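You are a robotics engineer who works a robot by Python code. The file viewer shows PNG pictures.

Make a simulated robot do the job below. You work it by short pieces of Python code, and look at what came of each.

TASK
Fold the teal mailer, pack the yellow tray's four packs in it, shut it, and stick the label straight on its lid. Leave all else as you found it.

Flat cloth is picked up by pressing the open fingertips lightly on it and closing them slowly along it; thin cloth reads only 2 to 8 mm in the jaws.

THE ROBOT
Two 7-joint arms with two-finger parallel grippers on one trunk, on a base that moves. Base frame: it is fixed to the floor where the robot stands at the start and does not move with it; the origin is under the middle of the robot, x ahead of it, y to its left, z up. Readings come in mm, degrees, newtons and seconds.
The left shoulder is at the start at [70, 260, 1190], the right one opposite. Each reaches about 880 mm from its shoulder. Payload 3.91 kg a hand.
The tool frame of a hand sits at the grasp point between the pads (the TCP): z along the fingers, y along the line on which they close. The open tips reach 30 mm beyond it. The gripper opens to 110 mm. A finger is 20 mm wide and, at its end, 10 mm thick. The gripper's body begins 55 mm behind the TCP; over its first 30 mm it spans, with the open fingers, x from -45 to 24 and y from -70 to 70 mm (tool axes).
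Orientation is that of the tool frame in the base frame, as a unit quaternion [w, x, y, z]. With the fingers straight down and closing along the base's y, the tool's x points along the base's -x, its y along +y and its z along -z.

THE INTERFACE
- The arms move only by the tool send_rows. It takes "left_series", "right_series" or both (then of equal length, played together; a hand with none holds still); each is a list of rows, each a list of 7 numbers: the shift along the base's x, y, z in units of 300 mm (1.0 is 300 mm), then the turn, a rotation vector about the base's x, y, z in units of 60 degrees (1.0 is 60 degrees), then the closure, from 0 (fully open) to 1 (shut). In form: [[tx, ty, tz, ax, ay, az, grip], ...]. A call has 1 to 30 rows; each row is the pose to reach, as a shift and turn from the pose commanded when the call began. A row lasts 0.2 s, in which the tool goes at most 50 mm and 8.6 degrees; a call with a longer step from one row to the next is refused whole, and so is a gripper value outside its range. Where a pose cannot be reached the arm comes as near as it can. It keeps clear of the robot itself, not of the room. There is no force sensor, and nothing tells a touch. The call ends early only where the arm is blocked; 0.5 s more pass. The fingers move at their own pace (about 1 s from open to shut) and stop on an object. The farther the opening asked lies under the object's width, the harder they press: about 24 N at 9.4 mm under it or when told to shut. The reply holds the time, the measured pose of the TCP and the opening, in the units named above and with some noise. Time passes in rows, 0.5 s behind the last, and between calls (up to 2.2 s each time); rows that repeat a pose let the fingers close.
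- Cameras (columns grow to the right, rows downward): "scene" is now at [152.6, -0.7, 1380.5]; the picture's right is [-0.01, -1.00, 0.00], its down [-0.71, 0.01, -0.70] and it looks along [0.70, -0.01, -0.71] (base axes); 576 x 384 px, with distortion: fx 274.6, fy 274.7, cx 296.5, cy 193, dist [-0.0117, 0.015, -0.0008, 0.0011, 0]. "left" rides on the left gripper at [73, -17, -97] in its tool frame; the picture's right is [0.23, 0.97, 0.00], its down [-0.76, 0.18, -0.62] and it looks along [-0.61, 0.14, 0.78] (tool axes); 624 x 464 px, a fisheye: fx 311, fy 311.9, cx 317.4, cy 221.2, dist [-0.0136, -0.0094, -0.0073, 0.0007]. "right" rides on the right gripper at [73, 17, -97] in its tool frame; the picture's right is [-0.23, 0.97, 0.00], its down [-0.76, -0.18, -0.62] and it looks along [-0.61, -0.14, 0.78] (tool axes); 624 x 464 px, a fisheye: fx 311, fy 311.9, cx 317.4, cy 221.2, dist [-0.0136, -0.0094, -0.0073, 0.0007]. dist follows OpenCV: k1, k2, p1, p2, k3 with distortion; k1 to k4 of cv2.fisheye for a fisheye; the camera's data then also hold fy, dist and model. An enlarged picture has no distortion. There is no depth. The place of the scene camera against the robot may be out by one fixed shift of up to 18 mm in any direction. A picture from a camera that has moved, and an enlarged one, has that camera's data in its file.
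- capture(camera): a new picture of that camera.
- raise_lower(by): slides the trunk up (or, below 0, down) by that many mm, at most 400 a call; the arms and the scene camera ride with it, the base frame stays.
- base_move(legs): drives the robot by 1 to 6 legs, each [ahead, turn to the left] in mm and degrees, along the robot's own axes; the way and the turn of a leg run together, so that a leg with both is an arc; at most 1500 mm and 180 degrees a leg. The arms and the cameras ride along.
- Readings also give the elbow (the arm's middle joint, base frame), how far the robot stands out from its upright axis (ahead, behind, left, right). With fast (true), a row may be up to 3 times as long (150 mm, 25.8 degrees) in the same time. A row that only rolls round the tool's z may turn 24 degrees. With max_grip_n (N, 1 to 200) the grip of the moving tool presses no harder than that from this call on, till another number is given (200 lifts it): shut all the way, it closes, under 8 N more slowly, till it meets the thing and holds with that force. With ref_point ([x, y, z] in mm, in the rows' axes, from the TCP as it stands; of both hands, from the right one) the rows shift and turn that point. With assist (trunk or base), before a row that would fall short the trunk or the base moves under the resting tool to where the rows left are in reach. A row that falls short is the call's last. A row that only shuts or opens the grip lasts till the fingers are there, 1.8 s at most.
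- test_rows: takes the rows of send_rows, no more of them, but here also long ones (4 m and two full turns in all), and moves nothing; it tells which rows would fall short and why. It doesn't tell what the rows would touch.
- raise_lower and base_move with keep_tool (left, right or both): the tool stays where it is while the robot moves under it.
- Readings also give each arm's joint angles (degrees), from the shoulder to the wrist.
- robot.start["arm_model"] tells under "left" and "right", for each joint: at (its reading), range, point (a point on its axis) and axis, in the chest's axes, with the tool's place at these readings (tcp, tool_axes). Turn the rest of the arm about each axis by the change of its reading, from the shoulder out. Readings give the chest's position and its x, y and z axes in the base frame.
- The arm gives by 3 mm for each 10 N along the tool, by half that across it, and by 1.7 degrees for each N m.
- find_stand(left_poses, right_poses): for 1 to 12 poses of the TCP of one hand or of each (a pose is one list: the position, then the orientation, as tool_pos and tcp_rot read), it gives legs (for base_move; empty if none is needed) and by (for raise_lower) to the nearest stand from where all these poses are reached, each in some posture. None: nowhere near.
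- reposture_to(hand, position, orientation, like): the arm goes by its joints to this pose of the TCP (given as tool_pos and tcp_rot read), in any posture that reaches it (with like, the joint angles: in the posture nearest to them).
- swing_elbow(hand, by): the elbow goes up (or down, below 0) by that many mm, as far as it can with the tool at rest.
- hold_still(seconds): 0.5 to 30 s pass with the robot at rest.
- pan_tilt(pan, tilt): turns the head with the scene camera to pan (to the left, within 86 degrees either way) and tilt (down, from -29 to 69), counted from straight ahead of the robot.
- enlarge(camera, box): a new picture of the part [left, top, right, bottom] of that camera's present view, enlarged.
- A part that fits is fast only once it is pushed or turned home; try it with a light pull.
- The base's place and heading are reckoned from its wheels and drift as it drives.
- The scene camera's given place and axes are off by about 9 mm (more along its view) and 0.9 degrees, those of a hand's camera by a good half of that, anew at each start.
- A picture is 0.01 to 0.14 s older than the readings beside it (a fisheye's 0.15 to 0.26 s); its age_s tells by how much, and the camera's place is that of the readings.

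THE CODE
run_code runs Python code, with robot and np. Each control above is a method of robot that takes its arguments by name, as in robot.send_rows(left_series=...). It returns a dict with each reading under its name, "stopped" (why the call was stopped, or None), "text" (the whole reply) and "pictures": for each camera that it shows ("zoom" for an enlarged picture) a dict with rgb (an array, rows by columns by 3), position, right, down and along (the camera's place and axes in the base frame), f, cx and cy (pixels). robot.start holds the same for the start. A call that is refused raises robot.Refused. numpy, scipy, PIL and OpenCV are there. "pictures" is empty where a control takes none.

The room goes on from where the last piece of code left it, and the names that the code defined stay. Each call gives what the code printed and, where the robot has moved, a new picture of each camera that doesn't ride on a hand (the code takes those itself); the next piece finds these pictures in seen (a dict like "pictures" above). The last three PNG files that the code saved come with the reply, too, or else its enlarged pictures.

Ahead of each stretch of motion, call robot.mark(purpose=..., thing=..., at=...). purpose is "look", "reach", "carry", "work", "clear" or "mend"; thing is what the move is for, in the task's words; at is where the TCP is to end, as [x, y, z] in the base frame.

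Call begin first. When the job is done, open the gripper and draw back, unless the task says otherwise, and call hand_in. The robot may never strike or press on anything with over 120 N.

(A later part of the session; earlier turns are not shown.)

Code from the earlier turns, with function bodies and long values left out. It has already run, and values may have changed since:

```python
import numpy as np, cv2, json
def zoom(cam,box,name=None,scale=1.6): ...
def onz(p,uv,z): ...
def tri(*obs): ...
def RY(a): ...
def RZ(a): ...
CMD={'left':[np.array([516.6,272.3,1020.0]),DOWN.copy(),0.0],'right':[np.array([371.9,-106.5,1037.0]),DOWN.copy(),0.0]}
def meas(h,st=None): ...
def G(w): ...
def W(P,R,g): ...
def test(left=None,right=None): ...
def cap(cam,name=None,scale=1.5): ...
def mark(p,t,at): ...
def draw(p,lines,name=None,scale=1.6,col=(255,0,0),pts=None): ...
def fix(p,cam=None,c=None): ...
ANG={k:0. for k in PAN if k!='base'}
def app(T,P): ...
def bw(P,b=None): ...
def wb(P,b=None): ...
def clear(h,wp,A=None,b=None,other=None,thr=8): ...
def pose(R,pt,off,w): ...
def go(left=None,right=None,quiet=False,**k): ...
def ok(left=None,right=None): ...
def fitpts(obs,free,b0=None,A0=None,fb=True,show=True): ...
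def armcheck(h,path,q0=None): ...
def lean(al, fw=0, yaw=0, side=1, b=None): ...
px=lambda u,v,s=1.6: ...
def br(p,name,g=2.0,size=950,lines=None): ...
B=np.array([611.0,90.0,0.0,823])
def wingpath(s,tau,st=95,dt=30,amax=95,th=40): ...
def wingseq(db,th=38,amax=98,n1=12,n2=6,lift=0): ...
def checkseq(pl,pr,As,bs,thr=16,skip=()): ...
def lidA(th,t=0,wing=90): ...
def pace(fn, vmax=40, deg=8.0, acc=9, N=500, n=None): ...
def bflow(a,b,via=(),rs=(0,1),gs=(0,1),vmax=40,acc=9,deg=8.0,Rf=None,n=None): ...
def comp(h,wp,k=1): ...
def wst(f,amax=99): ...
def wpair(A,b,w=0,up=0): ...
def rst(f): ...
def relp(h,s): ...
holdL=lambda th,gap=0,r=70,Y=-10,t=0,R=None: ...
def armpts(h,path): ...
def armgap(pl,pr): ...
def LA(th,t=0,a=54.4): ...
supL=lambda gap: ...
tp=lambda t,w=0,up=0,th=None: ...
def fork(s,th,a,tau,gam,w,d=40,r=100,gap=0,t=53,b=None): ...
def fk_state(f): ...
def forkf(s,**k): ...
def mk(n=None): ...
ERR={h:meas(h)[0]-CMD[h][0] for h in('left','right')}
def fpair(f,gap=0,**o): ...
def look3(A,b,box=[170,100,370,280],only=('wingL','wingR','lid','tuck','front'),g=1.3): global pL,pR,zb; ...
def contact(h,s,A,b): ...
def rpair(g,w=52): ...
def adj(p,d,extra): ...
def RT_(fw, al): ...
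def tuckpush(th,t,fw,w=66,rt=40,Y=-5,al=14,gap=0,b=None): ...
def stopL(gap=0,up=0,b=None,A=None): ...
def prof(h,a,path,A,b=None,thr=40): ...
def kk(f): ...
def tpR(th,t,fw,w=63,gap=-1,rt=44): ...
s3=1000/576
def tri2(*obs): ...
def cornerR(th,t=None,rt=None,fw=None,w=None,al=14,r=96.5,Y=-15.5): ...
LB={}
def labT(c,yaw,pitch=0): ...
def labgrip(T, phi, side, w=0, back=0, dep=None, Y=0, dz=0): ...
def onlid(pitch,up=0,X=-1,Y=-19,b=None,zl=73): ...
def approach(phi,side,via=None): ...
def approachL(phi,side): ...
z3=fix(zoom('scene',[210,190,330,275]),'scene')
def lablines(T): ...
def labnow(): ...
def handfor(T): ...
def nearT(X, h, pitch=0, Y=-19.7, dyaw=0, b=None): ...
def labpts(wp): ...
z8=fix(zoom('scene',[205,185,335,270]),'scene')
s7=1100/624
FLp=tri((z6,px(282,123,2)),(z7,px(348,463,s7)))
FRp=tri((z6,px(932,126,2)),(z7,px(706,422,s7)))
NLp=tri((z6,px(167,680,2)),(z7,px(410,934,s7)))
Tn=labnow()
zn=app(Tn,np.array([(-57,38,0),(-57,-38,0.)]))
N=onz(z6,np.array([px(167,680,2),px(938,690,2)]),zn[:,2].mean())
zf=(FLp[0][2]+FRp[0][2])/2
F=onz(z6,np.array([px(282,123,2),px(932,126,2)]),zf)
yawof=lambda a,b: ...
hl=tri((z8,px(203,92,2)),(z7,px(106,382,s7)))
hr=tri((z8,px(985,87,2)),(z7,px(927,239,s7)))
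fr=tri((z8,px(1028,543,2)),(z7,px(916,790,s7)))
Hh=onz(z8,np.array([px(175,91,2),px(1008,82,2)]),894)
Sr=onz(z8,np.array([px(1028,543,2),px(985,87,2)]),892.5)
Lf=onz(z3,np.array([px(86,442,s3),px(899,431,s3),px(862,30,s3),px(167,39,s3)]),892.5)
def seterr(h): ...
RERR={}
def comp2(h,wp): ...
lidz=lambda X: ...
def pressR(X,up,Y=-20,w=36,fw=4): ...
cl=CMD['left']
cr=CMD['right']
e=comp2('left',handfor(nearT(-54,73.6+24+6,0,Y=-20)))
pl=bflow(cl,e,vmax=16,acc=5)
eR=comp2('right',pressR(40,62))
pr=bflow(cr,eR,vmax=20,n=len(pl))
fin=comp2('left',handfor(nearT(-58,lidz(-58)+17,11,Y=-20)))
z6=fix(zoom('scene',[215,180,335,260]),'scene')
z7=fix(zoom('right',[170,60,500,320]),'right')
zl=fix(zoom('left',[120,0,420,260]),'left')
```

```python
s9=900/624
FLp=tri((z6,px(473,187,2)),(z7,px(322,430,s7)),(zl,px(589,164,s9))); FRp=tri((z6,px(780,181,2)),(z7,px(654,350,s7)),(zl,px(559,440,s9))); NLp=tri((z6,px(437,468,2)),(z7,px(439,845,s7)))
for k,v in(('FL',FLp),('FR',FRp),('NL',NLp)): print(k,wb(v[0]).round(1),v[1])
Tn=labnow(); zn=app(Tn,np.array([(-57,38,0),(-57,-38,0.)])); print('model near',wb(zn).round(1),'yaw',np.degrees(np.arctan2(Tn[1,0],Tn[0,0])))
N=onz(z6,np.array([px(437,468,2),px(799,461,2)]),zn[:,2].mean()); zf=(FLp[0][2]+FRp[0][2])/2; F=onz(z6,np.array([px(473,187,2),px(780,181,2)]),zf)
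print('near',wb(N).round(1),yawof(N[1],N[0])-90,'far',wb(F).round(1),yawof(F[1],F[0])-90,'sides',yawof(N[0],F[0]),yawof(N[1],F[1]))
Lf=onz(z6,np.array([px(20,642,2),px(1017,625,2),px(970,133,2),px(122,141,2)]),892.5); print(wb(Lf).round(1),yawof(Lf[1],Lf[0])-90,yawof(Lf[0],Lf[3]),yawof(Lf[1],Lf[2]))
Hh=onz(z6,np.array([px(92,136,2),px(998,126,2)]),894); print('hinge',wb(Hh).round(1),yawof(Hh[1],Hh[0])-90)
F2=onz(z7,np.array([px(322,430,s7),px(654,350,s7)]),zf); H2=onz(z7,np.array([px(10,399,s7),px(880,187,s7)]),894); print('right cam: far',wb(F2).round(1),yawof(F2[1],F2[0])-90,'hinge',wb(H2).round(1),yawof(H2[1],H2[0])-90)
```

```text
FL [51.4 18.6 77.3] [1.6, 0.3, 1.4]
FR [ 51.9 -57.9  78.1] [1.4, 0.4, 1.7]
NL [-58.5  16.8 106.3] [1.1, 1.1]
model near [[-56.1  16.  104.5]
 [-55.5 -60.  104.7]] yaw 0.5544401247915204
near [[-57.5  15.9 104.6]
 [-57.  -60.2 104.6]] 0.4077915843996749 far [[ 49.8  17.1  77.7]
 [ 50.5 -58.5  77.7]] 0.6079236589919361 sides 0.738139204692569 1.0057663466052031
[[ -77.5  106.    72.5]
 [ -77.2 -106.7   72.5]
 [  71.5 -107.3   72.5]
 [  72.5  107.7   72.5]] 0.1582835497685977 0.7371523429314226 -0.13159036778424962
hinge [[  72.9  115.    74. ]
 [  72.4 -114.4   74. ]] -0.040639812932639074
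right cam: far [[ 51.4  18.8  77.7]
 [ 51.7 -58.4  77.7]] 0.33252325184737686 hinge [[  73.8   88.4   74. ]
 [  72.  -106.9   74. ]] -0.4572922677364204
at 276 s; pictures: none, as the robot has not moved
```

```python
seterr('left'); seterr('right')
KL=[(-53.4,102.5,0),(-52.6,100.3,0),(-54.6,97.2,2.7),(-56.1,94.3,5.5),(-57.2,91,8.3),(-57.8,88.3,10.5),(-57.8,87.6,11)]
pl=[comp2('left',handfor(nearT(X,h,p,Y=-20.6,dyaw=-0.05))) for X,h,p in KL]
KR=[58,52,44,36,28,20,13,7,2,-2,-4,-4]
pr=[comp2('right',pressR(39,u,fw=2)) for u in KR]; pl+=[pl[-1]]*(len(pr)-len(pl))
checkseq([handfor(nearT(X,h,p,Y=-20.6)) for X,h,p in KL],None,ANG,B,8)
assert ok(pl,pr)
mark('carry','label',pl[-1][0])
go(pl,pr)
z6=fix(zoom('scene',[215,180,335,260]),'scene'); br(z6,'a.png',1.0,1152)
z7=fix(zoom('right',[130,40,520,340]),'right'); br(z7,'b.png',1.0,900)
zl=fix(zoom('left',[120,0,420,260]),'left'); br(zl,'c.png',1.2,900)
```

```text
left {'cam/front': (-1.8, 1), 'cam/feL': (-1.6, 1), 'cam/outL': (2.1, 1), 'tip-/lid': (4.1, 6), 'cam/topL': (5.6, 1), 'fin-/front': (5.6, 6), 'fin-/lid': (5.6, 6), 'fin-/tuck': (7.2, 6)}
every row is in reach
left P [636.2  43.2 910.2] err [3.3 1.4 2.4] rot err [-0.1  0.2 -0.9] w 0.2 q [22, 28, -67, 124, 31, -40, -66]
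right P [743.6  28.8 924.2] err [0.4 2.1 4.6] rot err [-0.2 -0.2  0.1] w 36.5 q [103, -14, -124, 58, -62, 28, -14]
chest [142.9, 1.2, 1190.9] t 278.0
at 278 s; pictures: scene, a.png, b.png, c.png
```

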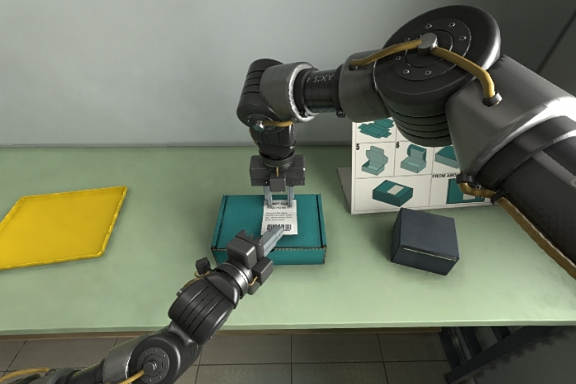

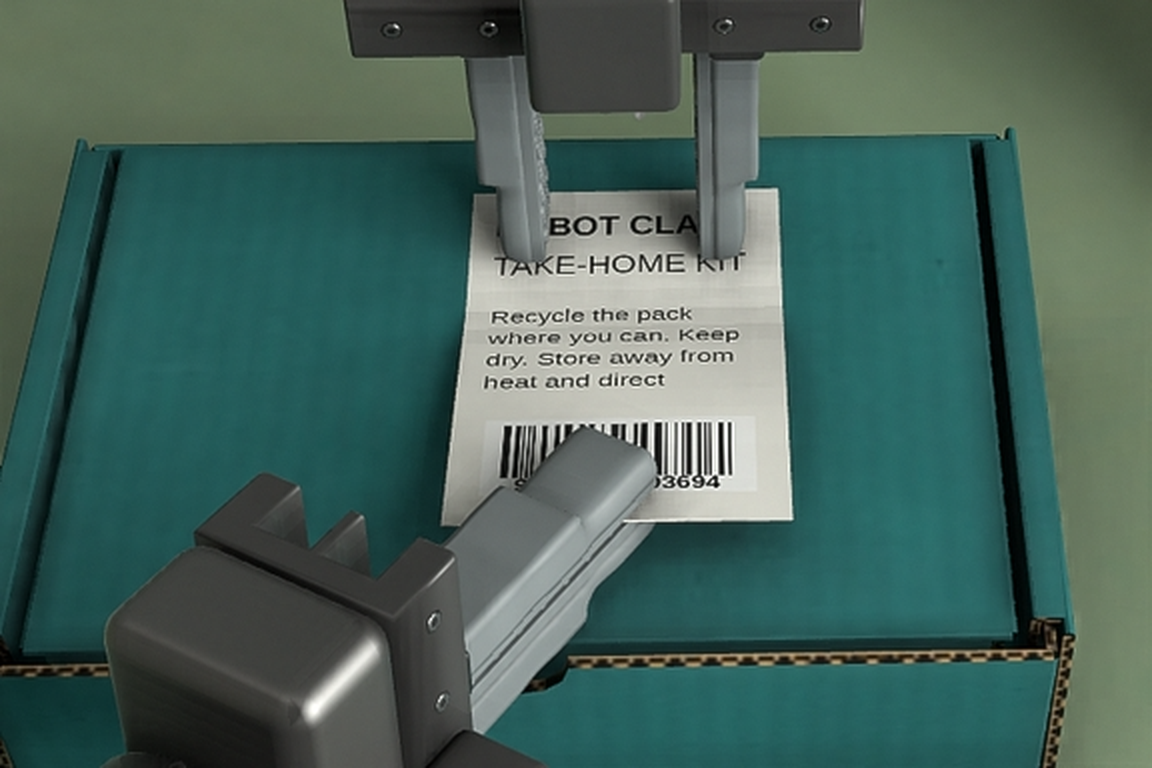

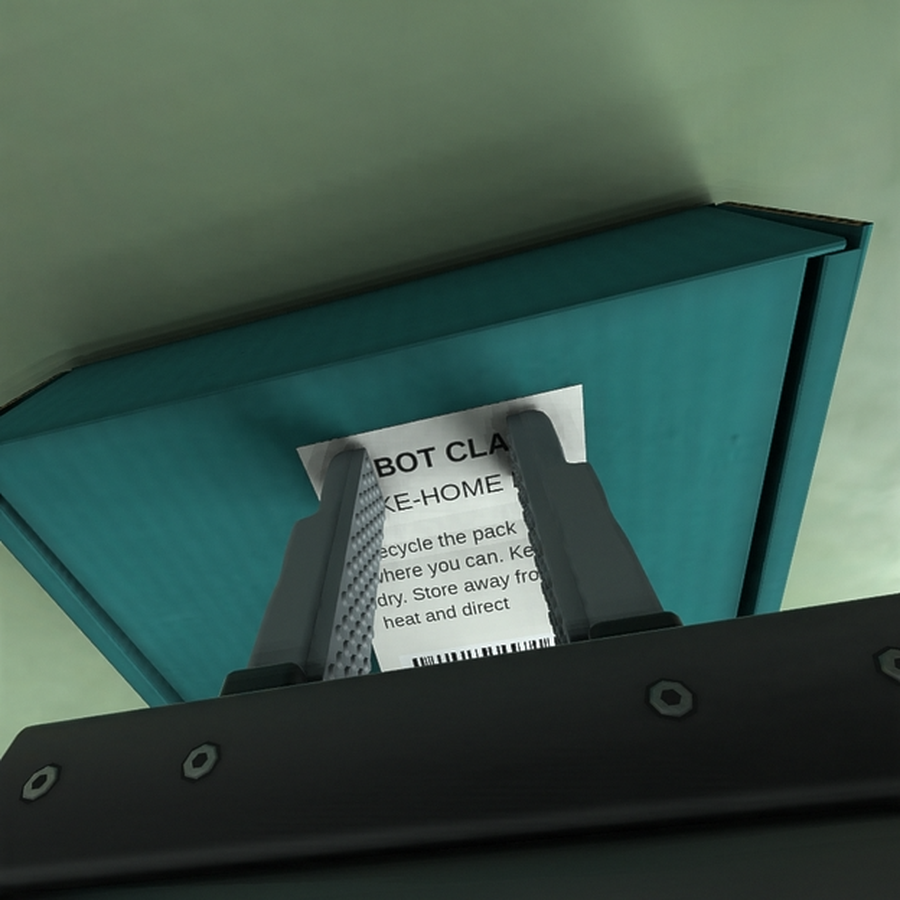

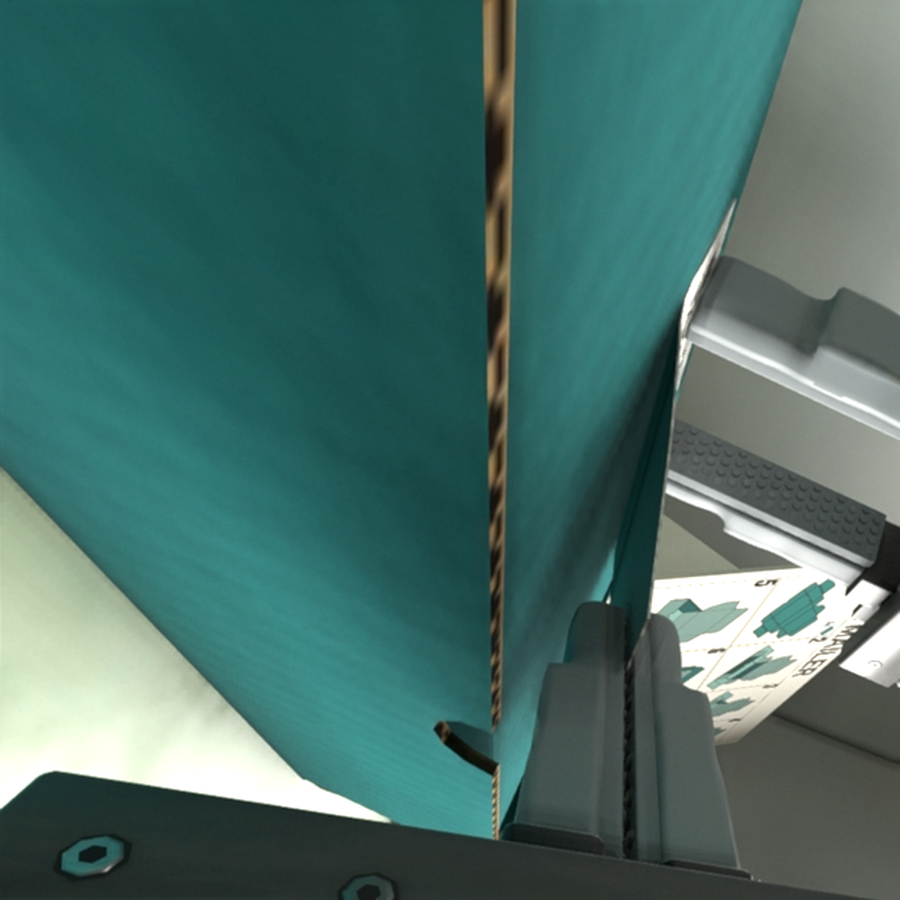

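```python
Hh=onz(z6,np.array([px(93,147,2),px(998,135,2)]),894); print('hinge',wb(Hh).round(1),yawof(Hh[1],Hh[0])-90)
F=onz(z6,np.array([px(475,194,2),px(778,187,2)]),893.8); print('far',wb(F).round(1),yawof(F[1],F[0])-90)
cl=CMD['left']; cr=CMD['right']; lo=W(cl[0],cl[1],G(7.5))
Lend=W([545,215,985],RZ(-8)@RY(12)@cl[1],G(50))
l1=bflow(lo,Lend,via=[cl[0]+[-45,0,3],cl[0]+[-75,5,8],cl[0]+[-90,70,45]],rs=(0.3,1),gs=(0.35,0.9),vmax=28,acc=6)
pl=[lo]+l1
def hop(X0,X1):
    return [comp2('right',pressR(X,u,fw=2)) for X,u in((X0,2),(X0-4,9),((X0+X1)/2,13),(X1+4,9),(X1,3),(X1,-2),(X1,-4),(X1,-4))]
pr=[cr]*6+hop(39,-2)+hop(-2,-43); n=max(len(pl),len(pr)); pl+=[pl[-1]]*(n-len(pl)); print(n)
ERR['left']=ERR['left']; prof('left',cl,pl[:12],ANG); checkseq(pl,pr,ANG,B,25,('lid',)); print(armgap(pl[::2],pr[::2])); armcheck('left',pl)
print(ok(pl,pr))
```

```text
hinge [[  72.1  115.1   74. ]
 [  72.2 -114.9   74. ]] 0.11738860203544732
far [[ 54.   17.3  73.8]
 [ 55.  -58.4  73.8]] 0.8697491437200568
22
left ['1:tip-/lid', '1:fin-/front', '0:fin-/front', '4:tip-/front', '9:tip-/front', '27:tip-/front', '-', '-', '-', '-', '-', '-']
left {'fin-/front': (-2.3, 1), 'fin-/tuck': (0.3, 0), 'tip-/front': (0.5, 2), 'tip-/tuck': (2.2, 2), 'cam/front': (8.7, 0), 'cam/feL': (9.2, 0), 'cam/outL': (13.5, 0), 'cam/topL': (17.4, 0), 'tip+/front': (17.9, 3), 'cam/inL': (19.0, 0), 'fin+/front': (19.2, 1), 'cam/lid': (19.6, 0), 'tip+/tuck': (19.7, 2), 'fin+/tuck': (21.0, 1), 'cam/tuck': (22.0, 0), 'car-/front': (24.4, 0), 'body/front': (24.7, 0)}
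right {'tip+/back': (20.5, 0), 'tip-/back': (20.5, 0), 'tip+/tuck': (22.0, 19), 'tip-/tuck': (22.0, 19)}
[212, 230, 265, 294, 304, 314, 328, 328, 315, 302, 302]
left arm lowest (881, 0, array([473., 139., 939.])) {} q end [ 21.  73. -53. 144.   0. -25. -16.]
left hand would fall short: row 8, 9, 10, 11, 12, 13, 14, 15, 16, 17, 18, 19, 20, 21, 22 (row 8: joint 4 at its end (1 is at the shoulder); short by 25.0 mm and 3.0 degrees; the last pose is in reach with the trunk moved by 50.0 mm; with assist the robot looks for a place from which the rows are in reach)
False
at 278 s; pictures: scene
```

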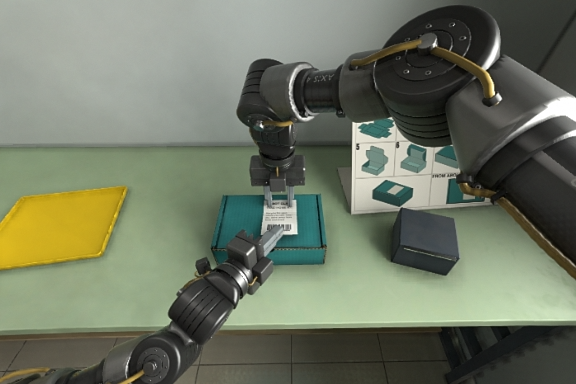

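```python
lo=W(cl[0]+[0,0,1.2],cl[1],G(7))
Lend=W([568,100,932],RZ(-10)@cl[1],G(40))
l1=bflow(lo,Lend,via=[cl[0]+[-12,0,6],cl[0]+[-45,0,12],cl[0]+[-68,15,18]],rs=(0.35,1),gs=(0.5,0.95),vmax=22,acc=6)
pl=[W(lo[0],lo[1],1),lo]+l1
pr=[cr]*7+hop(39,-2)+hop(-2,-43); n=max(len(pl),len(pr)); print(len(pl),n); pl+=[pl[-1]]*(n-len(pl))
prof('left',cl,pl[:11],ANG); checkseq(pl,pr,ANG,B,15,('lid',)); armcheck('left',pl)
assert ok(pl,pr)
mark('work','label',pr[-1][0])
go(pl,pr)
z6=fix(zoom('scene',[215,180,335,265]),'scene'); br(z6,'a.png',1.0,1152)
z7=fix(zoom('right',[130,0,520,320]),'right'); br(z7,'b.png',1.0,900)
pL=fix(cap('left'),'left'); br(pL,'c.png',1.2,900)
```

```text
9 23
left ['5:tip-/lid', '2:tip-/lid', '3:tip-/lid', '4:fin-/front', '10:tip-/front', '11:tip-/front', '20:tip-/front', '25:tip-/front', '26:tip-/front', '26:tip-/front', '26:tip-/front']
left {'fin-/front': (0.0, 1), 'fin-/tuck': (1.7, 1), 'tip-/front': (5.0, 2), 'tip-/tuck': (5.8, 1), 'cam/front': (8.9, 0), 'cam/feL': (9.4, 0), 'cam/outL': (13.8, 0)}
right {}
left arm lowest (882, 1, array([473., 139., 940.])) {} q end [ 22.  46. -71. 137.  25. -34. -57.]
every row is in reach
left P [571.4 101.4 934.9] err [3.4 1.4 2.9] rot err [ 0.3  0.3 -0.9] w 40.6 q [24, 47, -72, 138, 24, -34, -54]
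right P [660.1  28.2 921.3] err [-1.1  1.6  3.5] rot err [-0.2 -0.2  0.1] w 36.5 q [104, -7, -115, 84, -65, 15, 1]
chest [144.7, 1.1, 1189.0] t 283.1
at 283 s; pictures: scene, a.png, b.png, c.png
```

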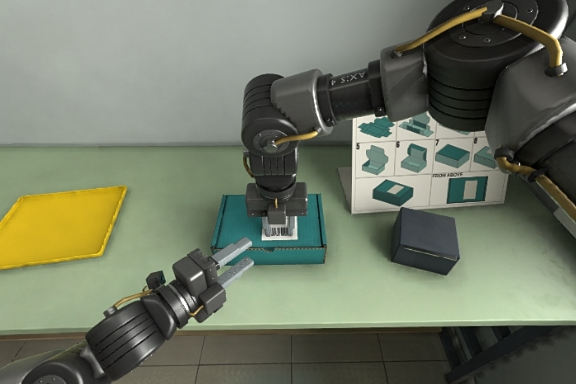

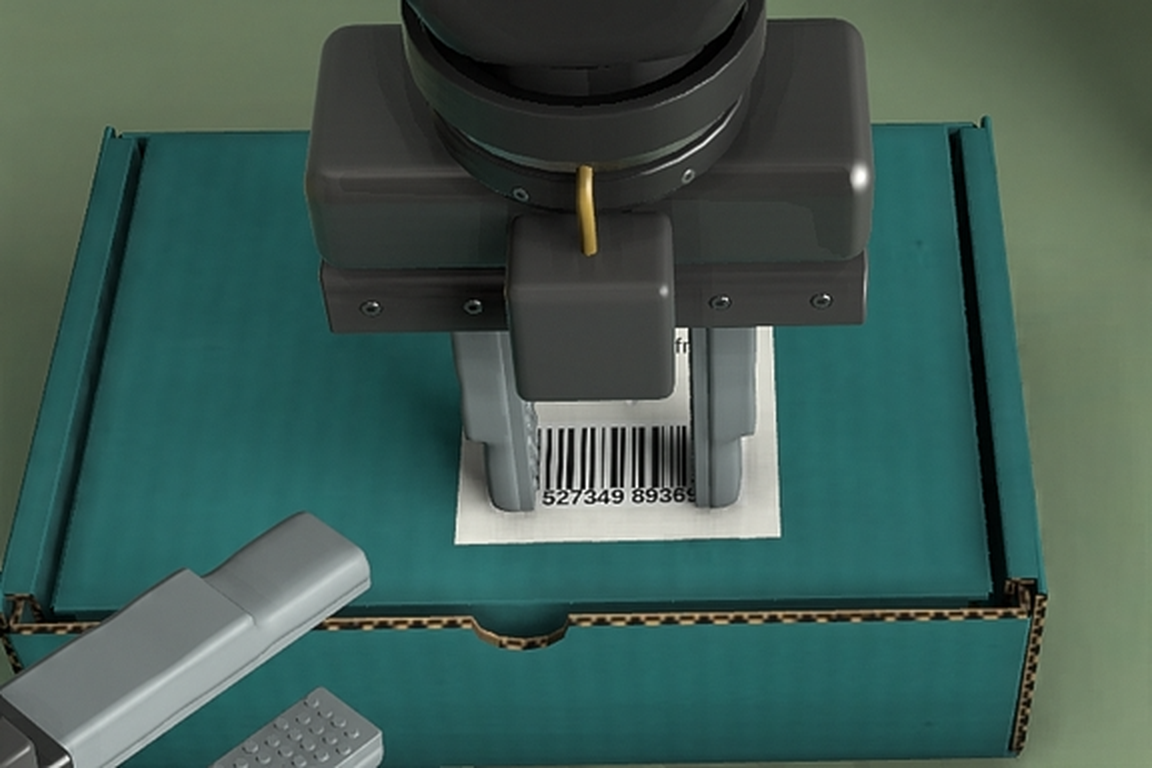

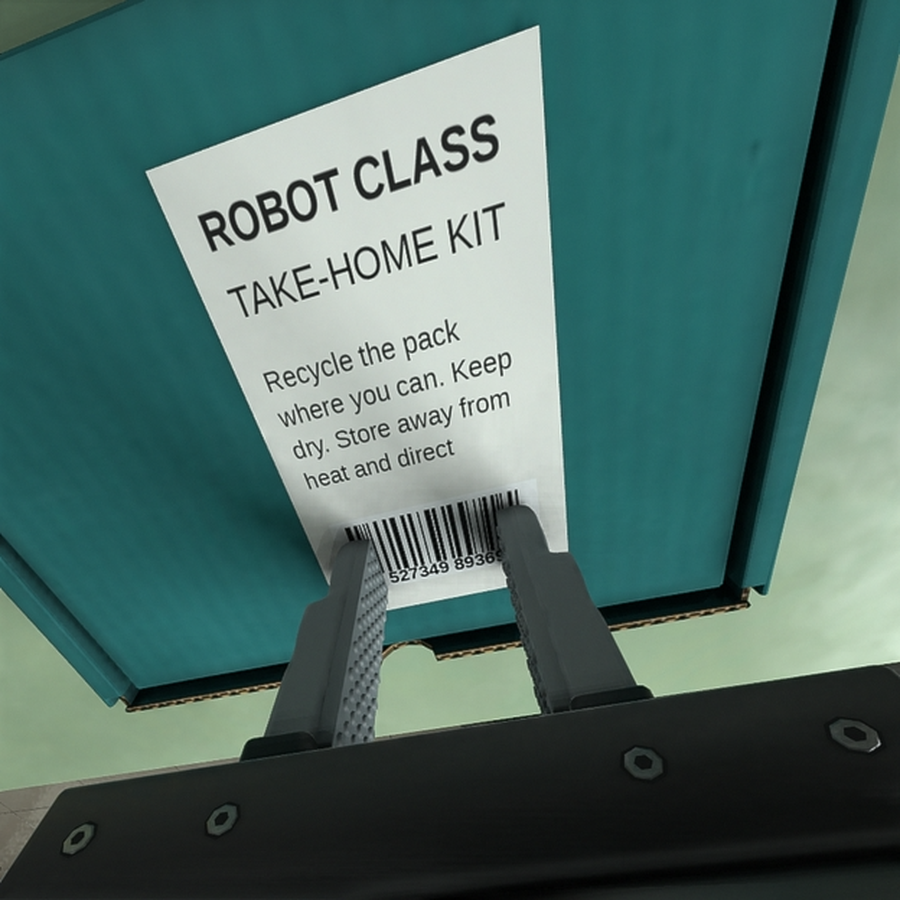

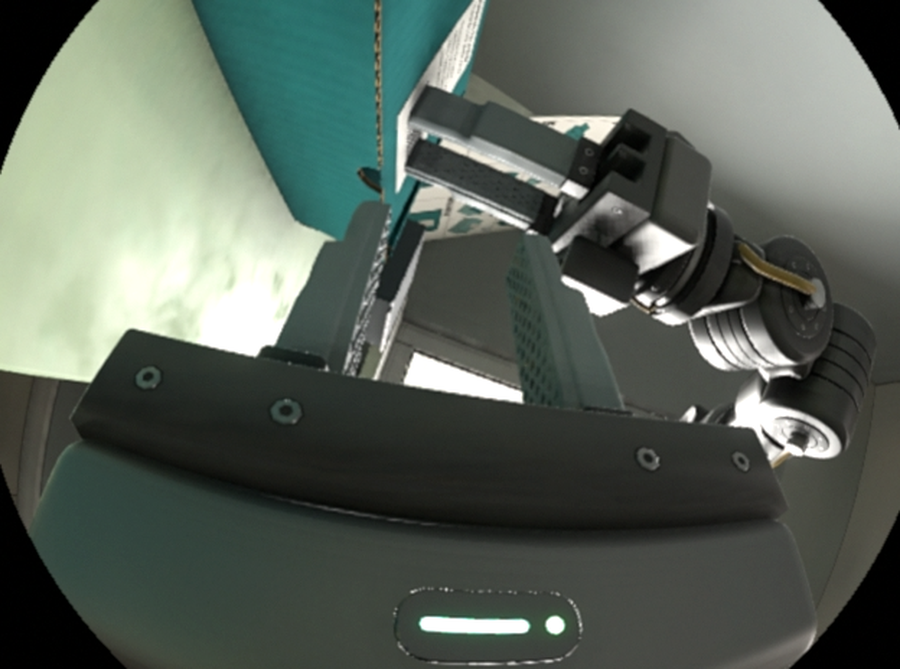

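```python
cl=CMD['left']; cr=CMD['right']
Rend=W([650,-115,1050],lean(22,10,side=-1),G(80)); Lend=W([555,200,945],RZ(-28)@cl[1],G(80))
pr=bflow(cr,Rend,via=[cr[0]+[0,0,45],cr[0]+[0,-30,110]],rs=(0.2,1),gs=(0.25,0.9),vmax=32,acc=8)
pl=bflow(cl,Lend,via=[cl[0]+[-12,35,4]],gs=(0.3,1),n=len(pr))
checkseq(pl,pr,ANG,B,25,('lid',)); armcheck('left',pl); armcheck('right',pr)
assert ok(pl,pr)
mark('clear','label',Rend[0])
go(pl,pr)
z6=fix(zoom('scene',[205,185,335,272]),'scene'); br(z6,'a.png',1.15,1152)
pR=fix(cap('right'),'right'); br(pR,'b.png',1.1,900)
pL=fix(cap('left'),'left'); br(pL,'c.png',1.2,900)
```

```text
left {}
right {'tip+/tuck': (23.0, 0), 'tip-/tuck': (23.1, 0)}
left arm lowest (909, 3, array([441., 281., 967.])) {} q end [ 38.  72. -74. 127.  -0.  13. -30.]
right arm lowest (1058, 0, array([ 655.,   25., 1116.])) {} q end [ 114.   32. -104.  116.  -57.   10.   -4.]
every row is in reach
left P [559.6 200.9 948.2] err [4.6 0.9 3.2] rot err [ 0.1  0.3 -1.2] w 79.7 q [39, 72, -72, 127, -2, 14, -28]
right P [ 648.8 -111.8 1052.4] err [-1.2  3.2  2.4] rot err [-0.3 -0.2 -0.5] w 79.7 q [114, 32, -104, 116, -58, 10, -3]
chest [143.9, 2.4, 1189.1] t 286.1
at 286 s; pictures: scene, a.png, b.png, c.png
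```

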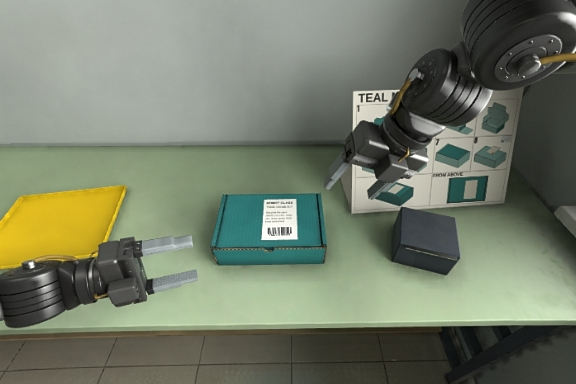

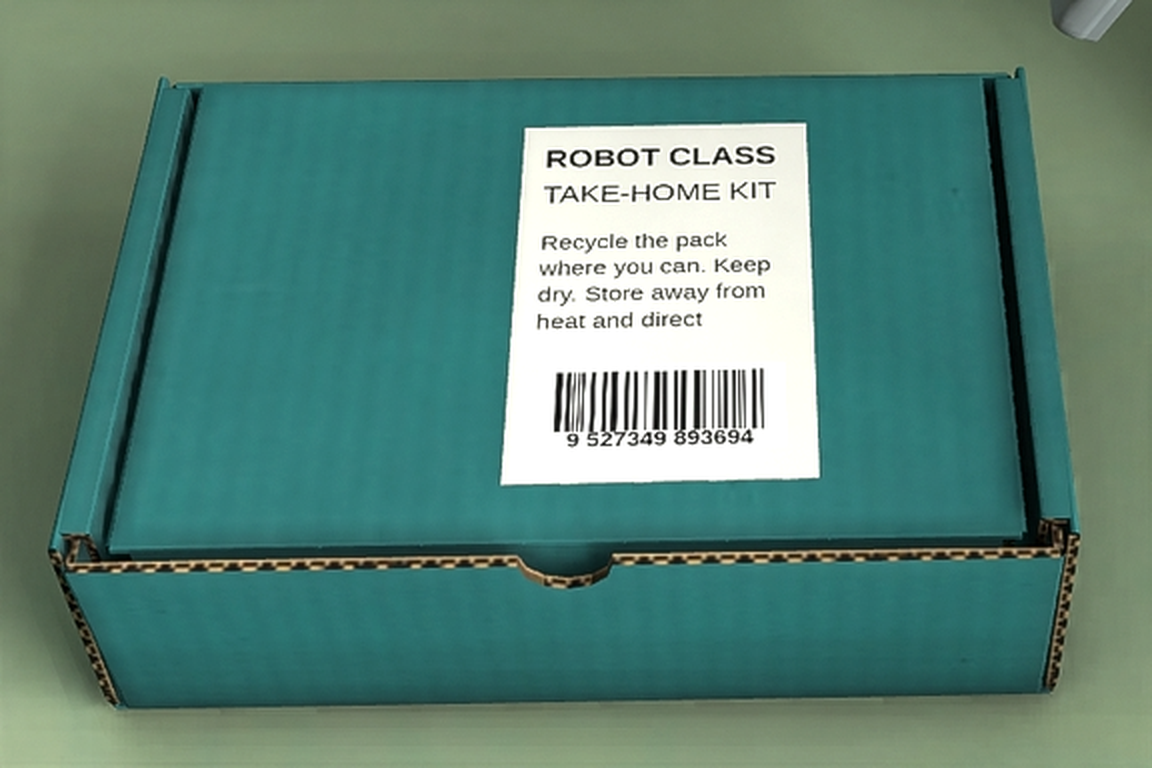

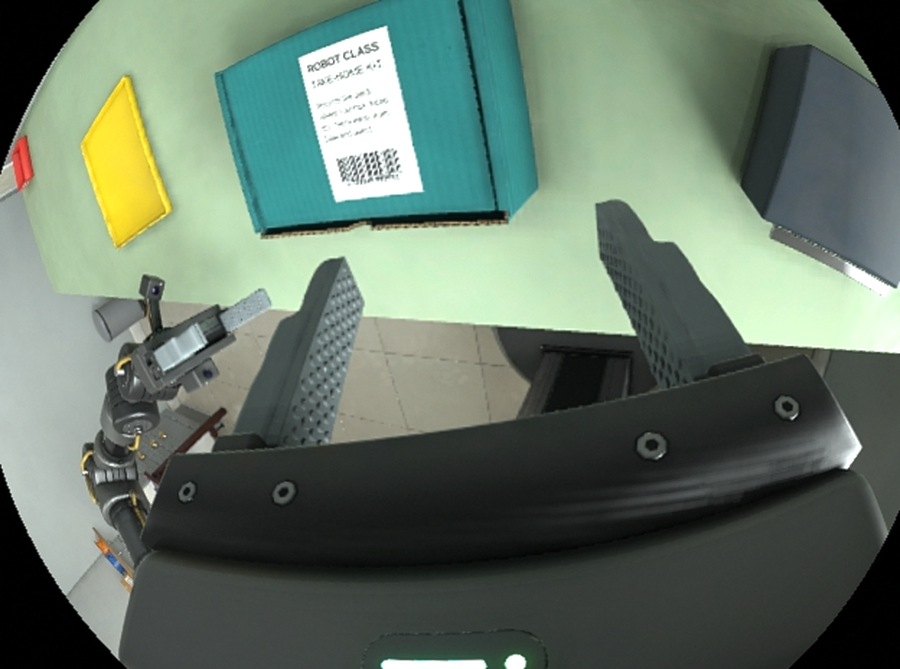

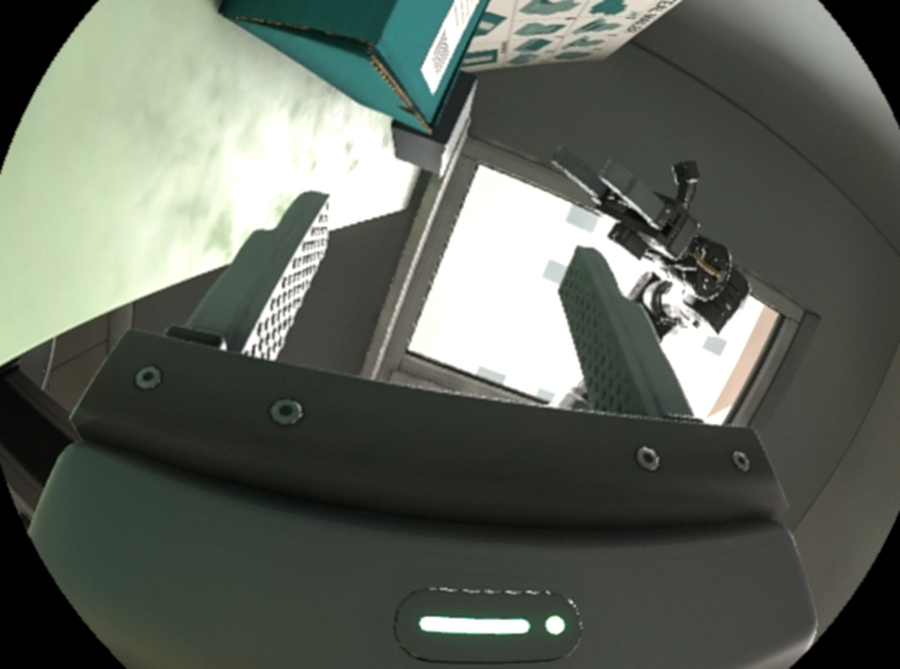

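```python
lid=np.float32([px(206,88,2),px(981,82,2),px(1022,532,2),px(109,548,2)])
lab=np.float32([px(526,128,2),px(805,123,2),px(820,477,2),px(500,485,2)])
Hm=cv2.getPerspectiveTransform(lid,np.float32([(72,107),(72,-107),(-76,-107),(-76,107)])); q=cv2.perspectiveTransform(lab[None],Hm)[0]
print(q.round(1),'centre',q.mean(0).round(1),'yaw',[round(float(v),2) for v in(yawof(q[3],q[0]),yawof(q[2],q[1]),yawof(q[1],q[0])-90,yawof(q[2],q[3])-90)])
obs=[(z6,'lid',(294,107,0),px(109,548,2)),(z6,'lid',(294,-107,0),px(1022,532,2)),(z6,'lid',(146.5,107,0),px(206,88,2)),(z6,'lid',(146.5,-107,0),px(981,82,2)),
     (z6,'front',(-146.3,115,1.5),px(68,568,2)),(z6,'front',(-146.3,-115,1.5),px(1058,553,2)),(z6,'front',(-75.5,-115,0),px(1044,692,2)),(z6,'front',(-75.5,115,0),px(124,707,2))]
b_,A_=fitpts(obs,['front','back','lid']); print('theta',A_['lid']+A_['back']-90)
zl=fix(zoom('left',[140,0,350,110]),'left'); br(zl,'a.png',1.3,1000)
sc_=fix(cap('scene'),'scene')
draw(sc_,[np.array([(649,429,834),(868,464,834),(837,734,834),(615,698,834),(649,429,834)]),np.array([LB[k] for k in('topFL','topFR','topNR','topNL','topFL')]),np.array([(766,-152,820),(905,-140,1091)])],'b.png',1.9)
zr=fix(zoom('right',[140,0,390,180]),'right'); br(zr,'c.png',1.0,1000)
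```

```text
[[ 56.   18.5]
 [ 57.  -57.5]
 [-59.4 -59.3]
 [-60.2  17.5]] centre [ -1.7 -20.2] yaw [0.51, 0.85, 0.73, 0.6]
b [703.2  48.4  -0.  823. ] {'front': 84.6, 'back': 93.5, 'lid': 87.5} res [0.7 0.8 0.4 0.8 0.5 0.8 1.5 1.4]
theta 91.00334245926217
at 286 s; pictures: a.png, b.png, c.png
```

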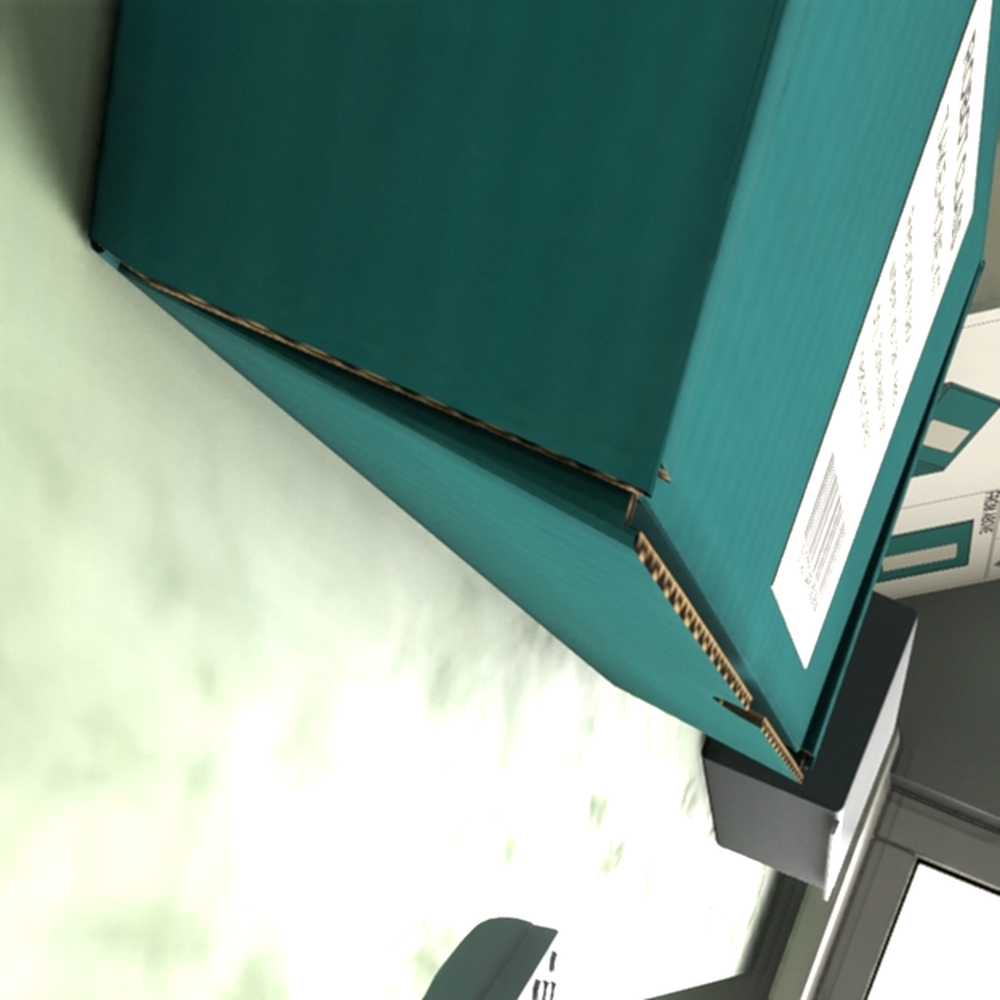

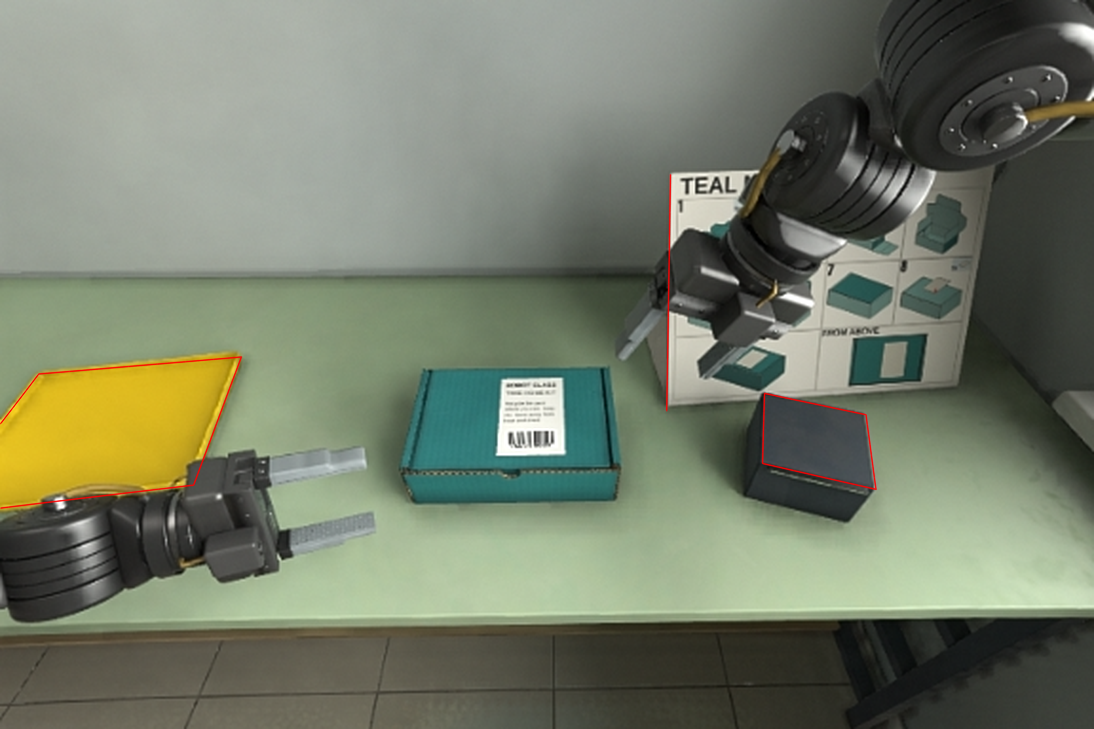

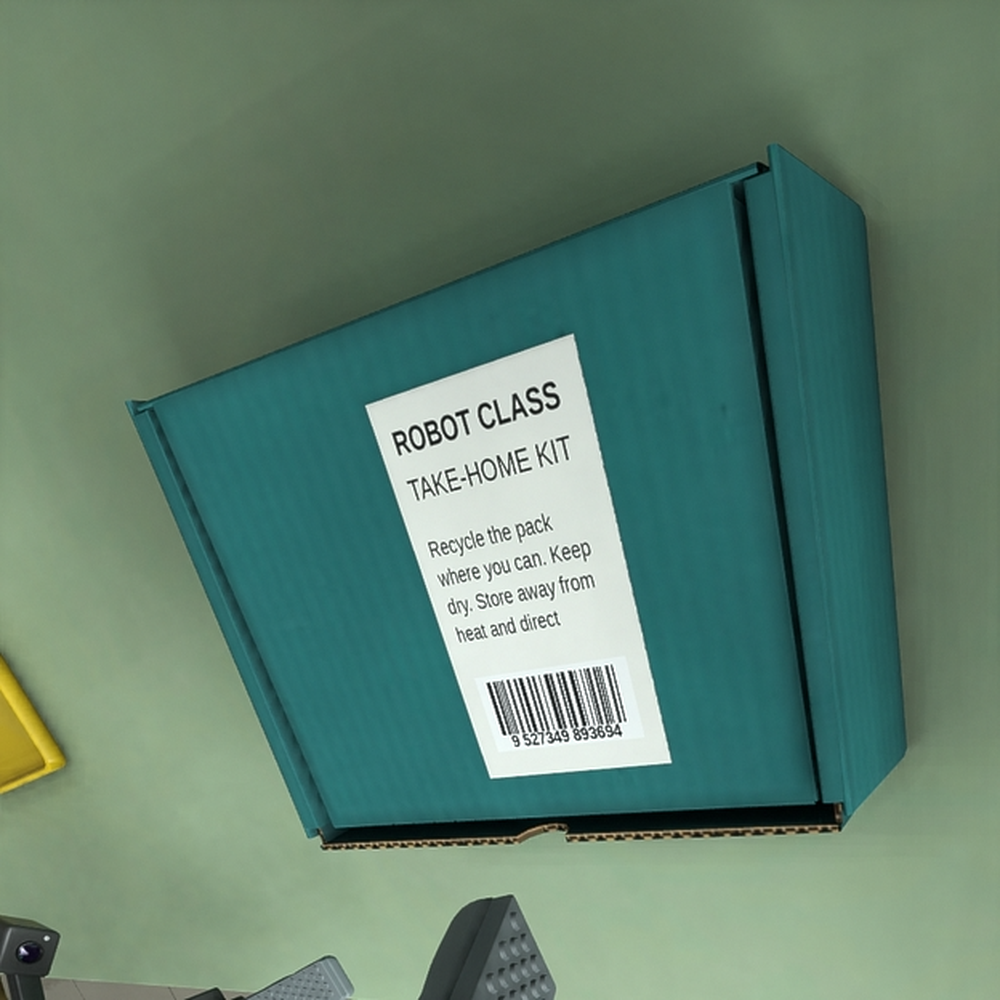

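Request:
hand_in()

```text
Handed in.
```

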